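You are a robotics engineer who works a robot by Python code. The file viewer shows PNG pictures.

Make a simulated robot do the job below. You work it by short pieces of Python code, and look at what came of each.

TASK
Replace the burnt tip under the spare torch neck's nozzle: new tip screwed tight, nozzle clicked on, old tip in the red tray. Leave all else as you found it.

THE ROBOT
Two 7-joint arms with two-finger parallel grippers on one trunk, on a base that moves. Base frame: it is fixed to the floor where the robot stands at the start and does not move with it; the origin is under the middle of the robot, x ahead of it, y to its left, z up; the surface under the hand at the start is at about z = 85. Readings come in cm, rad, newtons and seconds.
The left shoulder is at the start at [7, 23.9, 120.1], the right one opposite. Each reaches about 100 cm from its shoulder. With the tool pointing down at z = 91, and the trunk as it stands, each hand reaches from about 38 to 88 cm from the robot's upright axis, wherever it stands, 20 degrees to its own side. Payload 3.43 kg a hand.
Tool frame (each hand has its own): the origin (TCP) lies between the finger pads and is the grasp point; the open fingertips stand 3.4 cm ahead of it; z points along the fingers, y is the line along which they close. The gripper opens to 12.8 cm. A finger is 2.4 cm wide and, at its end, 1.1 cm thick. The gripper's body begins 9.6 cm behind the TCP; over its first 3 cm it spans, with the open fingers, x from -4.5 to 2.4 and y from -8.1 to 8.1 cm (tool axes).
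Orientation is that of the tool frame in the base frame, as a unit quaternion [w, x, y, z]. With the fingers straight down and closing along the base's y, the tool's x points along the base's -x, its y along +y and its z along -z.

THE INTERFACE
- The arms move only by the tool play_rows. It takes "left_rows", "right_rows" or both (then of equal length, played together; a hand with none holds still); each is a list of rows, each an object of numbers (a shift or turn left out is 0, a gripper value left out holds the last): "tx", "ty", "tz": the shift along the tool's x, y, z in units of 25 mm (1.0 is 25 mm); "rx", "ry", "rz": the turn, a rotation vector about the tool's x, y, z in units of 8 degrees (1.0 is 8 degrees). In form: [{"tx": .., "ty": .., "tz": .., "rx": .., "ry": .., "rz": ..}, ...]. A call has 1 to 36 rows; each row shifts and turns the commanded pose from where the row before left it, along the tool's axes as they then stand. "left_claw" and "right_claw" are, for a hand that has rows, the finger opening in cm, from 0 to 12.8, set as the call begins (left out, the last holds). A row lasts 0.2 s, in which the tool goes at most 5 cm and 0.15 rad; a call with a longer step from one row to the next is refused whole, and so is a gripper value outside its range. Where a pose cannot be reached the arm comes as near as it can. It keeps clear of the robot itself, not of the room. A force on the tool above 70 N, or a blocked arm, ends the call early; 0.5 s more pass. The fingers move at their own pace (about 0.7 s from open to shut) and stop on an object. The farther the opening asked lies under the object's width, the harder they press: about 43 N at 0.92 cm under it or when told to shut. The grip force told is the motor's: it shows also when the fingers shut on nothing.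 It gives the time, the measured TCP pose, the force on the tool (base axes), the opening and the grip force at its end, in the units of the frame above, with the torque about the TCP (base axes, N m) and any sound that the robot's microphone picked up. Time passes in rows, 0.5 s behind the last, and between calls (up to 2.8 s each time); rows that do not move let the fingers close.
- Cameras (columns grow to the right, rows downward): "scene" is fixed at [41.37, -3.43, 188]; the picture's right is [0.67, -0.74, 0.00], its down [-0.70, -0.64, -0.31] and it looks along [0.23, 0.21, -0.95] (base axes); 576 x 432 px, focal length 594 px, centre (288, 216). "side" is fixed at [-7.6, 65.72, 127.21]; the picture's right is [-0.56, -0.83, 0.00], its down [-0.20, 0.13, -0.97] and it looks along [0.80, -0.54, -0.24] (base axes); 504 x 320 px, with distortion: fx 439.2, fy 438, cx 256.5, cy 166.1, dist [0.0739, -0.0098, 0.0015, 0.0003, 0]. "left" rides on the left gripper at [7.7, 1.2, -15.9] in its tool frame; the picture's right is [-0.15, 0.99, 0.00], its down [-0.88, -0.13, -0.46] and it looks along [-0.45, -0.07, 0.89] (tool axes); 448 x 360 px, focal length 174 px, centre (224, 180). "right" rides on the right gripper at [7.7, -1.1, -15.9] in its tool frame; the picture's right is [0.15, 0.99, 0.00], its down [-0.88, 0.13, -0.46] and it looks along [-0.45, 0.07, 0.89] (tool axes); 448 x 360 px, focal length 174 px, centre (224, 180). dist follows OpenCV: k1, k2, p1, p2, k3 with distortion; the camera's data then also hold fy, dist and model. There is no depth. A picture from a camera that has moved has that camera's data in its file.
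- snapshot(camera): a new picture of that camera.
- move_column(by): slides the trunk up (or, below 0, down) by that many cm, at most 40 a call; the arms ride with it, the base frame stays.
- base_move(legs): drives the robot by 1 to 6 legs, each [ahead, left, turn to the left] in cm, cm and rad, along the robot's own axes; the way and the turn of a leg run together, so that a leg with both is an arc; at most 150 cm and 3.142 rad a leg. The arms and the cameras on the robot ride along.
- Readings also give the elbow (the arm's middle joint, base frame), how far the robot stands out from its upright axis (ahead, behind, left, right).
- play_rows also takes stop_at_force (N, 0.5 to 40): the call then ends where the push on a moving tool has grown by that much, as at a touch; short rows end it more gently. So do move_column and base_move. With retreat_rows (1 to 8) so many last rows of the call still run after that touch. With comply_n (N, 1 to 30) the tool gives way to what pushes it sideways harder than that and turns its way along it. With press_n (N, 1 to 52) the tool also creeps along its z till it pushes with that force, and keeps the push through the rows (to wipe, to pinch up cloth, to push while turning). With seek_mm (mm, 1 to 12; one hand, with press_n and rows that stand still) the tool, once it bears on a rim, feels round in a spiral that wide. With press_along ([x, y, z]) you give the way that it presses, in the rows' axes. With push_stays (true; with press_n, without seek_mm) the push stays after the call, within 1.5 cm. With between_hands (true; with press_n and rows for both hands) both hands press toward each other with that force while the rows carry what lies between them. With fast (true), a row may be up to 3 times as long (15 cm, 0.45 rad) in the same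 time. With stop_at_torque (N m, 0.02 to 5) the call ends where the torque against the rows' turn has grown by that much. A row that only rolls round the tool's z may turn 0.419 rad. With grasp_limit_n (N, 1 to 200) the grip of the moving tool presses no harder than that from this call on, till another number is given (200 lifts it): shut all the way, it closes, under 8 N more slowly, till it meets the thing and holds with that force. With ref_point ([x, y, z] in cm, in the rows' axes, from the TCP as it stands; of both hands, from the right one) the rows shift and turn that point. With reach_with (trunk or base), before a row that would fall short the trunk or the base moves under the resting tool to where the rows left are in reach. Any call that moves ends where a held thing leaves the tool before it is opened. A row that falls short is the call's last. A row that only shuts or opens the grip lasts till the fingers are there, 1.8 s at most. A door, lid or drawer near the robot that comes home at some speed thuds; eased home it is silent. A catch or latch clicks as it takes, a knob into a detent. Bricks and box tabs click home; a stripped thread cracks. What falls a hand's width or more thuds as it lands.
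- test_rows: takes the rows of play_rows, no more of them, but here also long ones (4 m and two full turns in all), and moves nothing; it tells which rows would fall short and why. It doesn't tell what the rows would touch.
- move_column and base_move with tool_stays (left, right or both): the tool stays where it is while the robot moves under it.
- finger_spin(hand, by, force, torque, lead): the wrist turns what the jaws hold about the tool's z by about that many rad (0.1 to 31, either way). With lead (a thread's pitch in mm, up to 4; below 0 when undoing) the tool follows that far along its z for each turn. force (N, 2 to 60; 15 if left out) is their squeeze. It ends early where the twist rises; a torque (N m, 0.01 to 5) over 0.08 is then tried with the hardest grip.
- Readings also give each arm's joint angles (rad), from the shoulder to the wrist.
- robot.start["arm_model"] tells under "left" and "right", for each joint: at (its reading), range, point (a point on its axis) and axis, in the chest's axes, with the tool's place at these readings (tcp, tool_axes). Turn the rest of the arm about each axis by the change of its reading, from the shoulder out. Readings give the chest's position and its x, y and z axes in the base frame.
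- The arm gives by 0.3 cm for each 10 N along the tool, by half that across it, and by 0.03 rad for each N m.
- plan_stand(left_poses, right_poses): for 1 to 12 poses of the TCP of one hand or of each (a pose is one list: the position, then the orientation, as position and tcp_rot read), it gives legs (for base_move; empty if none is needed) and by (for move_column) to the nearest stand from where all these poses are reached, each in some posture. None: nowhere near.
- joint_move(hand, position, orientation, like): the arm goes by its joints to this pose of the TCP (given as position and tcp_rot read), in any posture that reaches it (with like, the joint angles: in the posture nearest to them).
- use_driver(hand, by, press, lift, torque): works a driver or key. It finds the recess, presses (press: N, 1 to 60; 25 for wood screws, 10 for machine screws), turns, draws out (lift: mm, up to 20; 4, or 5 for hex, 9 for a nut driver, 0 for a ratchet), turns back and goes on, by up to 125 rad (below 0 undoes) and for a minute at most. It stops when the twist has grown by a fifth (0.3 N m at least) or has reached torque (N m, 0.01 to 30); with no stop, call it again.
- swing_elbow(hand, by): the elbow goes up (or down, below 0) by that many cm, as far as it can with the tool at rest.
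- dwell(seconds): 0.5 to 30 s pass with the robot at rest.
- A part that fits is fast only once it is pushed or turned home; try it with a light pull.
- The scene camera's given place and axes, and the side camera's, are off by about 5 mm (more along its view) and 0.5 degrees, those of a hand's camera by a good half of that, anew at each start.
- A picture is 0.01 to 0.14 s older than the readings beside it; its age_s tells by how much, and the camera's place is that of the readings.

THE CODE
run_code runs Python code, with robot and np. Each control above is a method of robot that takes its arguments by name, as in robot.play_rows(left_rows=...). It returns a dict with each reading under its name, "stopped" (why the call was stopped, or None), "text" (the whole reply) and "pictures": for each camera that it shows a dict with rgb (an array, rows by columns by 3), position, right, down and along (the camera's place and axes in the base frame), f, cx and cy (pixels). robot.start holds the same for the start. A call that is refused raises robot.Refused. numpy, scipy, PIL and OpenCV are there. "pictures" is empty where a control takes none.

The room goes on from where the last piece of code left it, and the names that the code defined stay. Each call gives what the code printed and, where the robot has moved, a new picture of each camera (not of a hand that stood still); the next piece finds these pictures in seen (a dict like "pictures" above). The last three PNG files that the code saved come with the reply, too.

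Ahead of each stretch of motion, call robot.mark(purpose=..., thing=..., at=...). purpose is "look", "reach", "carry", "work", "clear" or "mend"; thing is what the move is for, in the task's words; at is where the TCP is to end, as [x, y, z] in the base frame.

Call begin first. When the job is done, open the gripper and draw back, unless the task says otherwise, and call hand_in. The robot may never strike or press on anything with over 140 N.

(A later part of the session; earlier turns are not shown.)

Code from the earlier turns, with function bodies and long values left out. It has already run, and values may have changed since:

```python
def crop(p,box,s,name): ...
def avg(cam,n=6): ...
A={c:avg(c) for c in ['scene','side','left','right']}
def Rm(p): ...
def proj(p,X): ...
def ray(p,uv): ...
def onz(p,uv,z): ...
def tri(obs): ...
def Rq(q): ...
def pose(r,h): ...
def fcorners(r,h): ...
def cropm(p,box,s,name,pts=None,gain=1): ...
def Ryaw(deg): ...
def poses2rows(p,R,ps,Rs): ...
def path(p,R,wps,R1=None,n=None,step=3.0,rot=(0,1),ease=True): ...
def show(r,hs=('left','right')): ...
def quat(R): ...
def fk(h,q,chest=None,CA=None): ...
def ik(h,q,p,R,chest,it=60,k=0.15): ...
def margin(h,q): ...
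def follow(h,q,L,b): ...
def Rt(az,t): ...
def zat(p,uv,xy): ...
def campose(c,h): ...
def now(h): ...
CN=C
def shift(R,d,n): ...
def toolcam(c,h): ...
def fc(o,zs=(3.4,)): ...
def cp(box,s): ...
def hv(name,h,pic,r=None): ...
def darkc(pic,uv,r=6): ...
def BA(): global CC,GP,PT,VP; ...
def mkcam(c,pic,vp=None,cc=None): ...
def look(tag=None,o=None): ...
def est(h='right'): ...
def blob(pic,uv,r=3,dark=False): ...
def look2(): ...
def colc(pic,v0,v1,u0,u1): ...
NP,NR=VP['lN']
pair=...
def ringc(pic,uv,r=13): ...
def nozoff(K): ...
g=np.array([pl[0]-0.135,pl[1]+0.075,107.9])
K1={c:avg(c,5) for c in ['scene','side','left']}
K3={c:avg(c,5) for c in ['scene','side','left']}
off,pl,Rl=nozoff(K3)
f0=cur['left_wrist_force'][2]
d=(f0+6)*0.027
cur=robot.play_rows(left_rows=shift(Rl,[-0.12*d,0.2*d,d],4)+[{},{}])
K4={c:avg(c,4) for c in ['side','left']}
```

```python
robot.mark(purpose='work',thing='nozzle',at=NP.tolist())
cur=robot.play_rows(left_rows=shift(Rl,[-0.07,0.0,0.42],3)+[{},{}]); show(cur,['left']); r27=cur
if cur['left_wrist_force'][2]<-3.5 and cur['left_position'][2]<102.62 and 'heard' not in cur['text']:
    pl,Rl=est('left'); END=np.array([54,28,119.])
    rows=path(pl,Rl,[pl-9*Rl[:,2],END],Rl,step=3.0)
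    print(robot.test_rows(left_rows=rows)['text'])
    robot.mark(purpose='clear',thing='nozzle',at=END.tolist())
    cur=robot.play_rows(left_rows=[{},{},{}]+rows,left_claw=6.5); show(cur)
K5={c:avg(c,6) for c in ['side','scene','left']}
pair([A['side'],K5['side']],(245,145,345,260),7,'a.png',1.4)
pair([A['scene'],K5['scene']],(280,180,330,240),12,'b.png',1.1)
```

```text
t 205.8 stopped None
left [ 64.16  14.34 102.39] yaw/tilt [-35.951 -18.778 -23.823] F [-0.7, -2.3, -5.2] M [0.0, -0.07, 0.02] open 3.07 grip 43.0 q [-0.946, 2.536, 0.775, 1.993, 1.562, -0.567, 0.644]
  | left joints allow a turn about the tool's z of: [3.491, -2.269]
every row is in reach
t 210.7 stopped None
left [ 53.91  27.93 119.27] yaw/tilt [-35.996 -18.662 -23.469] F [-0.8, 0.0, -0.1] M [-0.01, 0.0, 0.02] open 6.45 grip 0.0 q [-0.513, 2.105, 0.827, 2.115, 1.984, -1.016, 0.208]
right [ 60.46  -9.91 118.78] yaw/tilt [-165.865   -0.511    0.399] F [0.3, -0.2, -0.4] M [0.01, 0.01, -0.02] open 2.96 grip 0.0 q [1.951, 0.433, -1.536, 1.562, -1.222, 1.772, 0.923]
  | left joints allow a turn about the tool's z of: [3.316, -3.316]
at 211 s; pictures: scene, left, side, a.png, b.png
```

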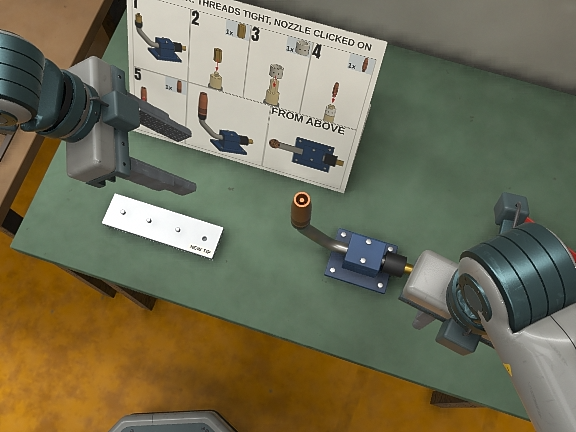

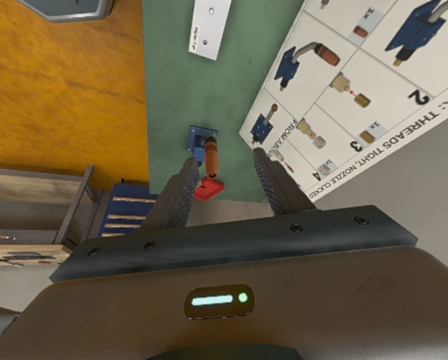

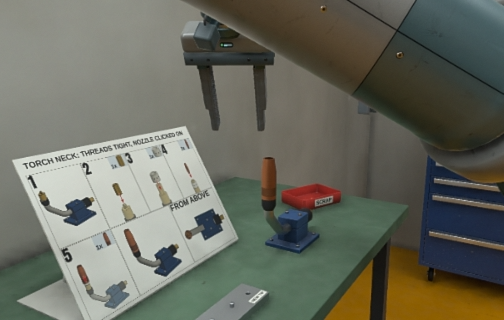

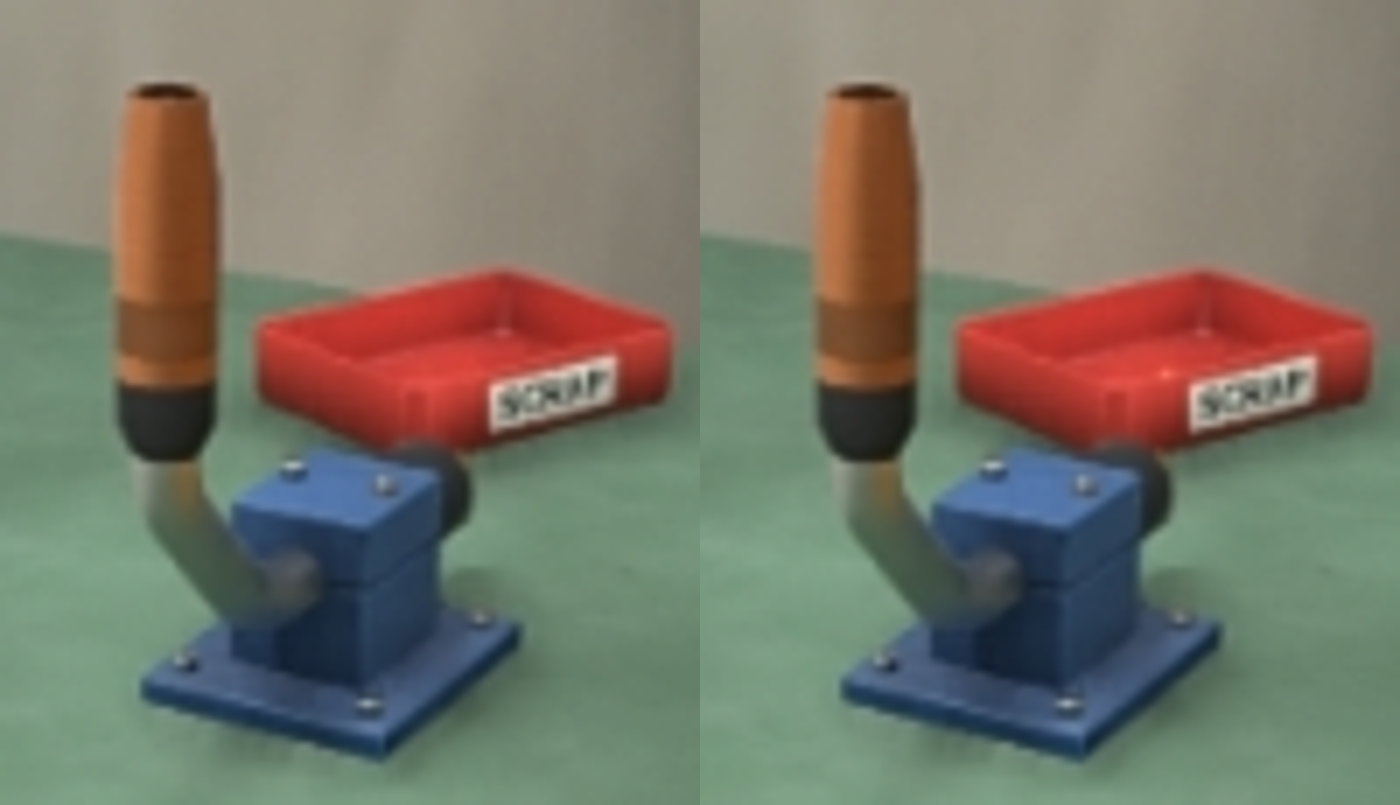

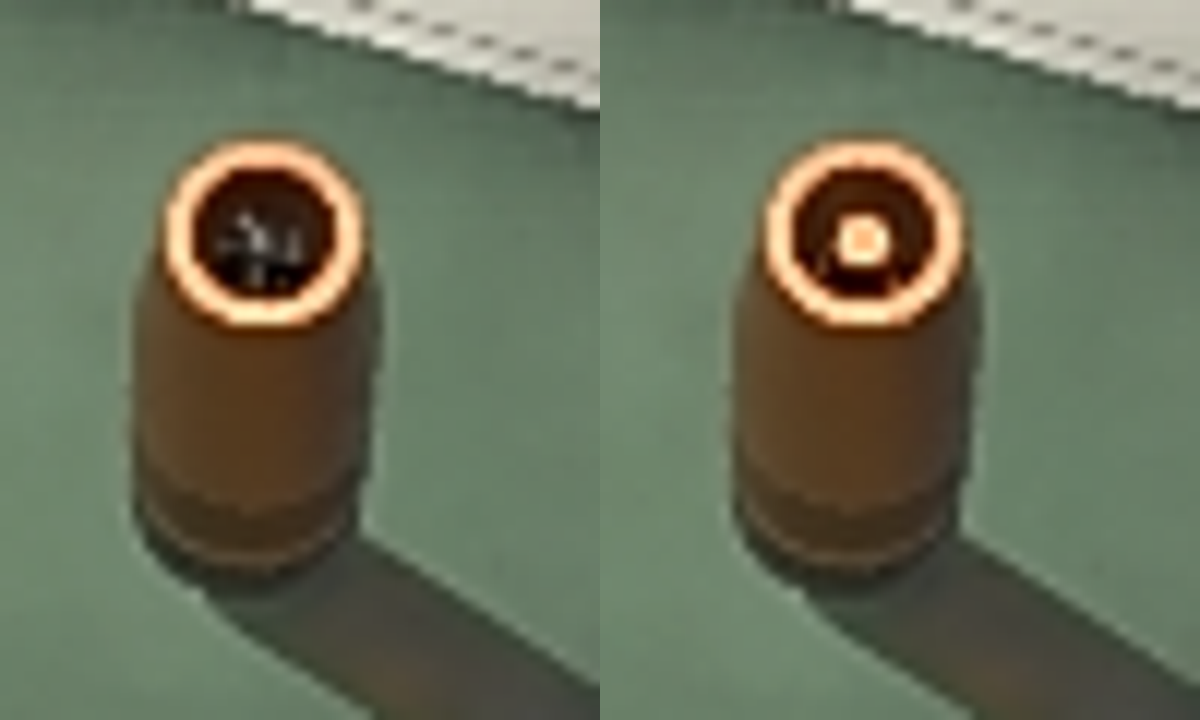

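Request:
hand_in()

```text
Handed in.
```

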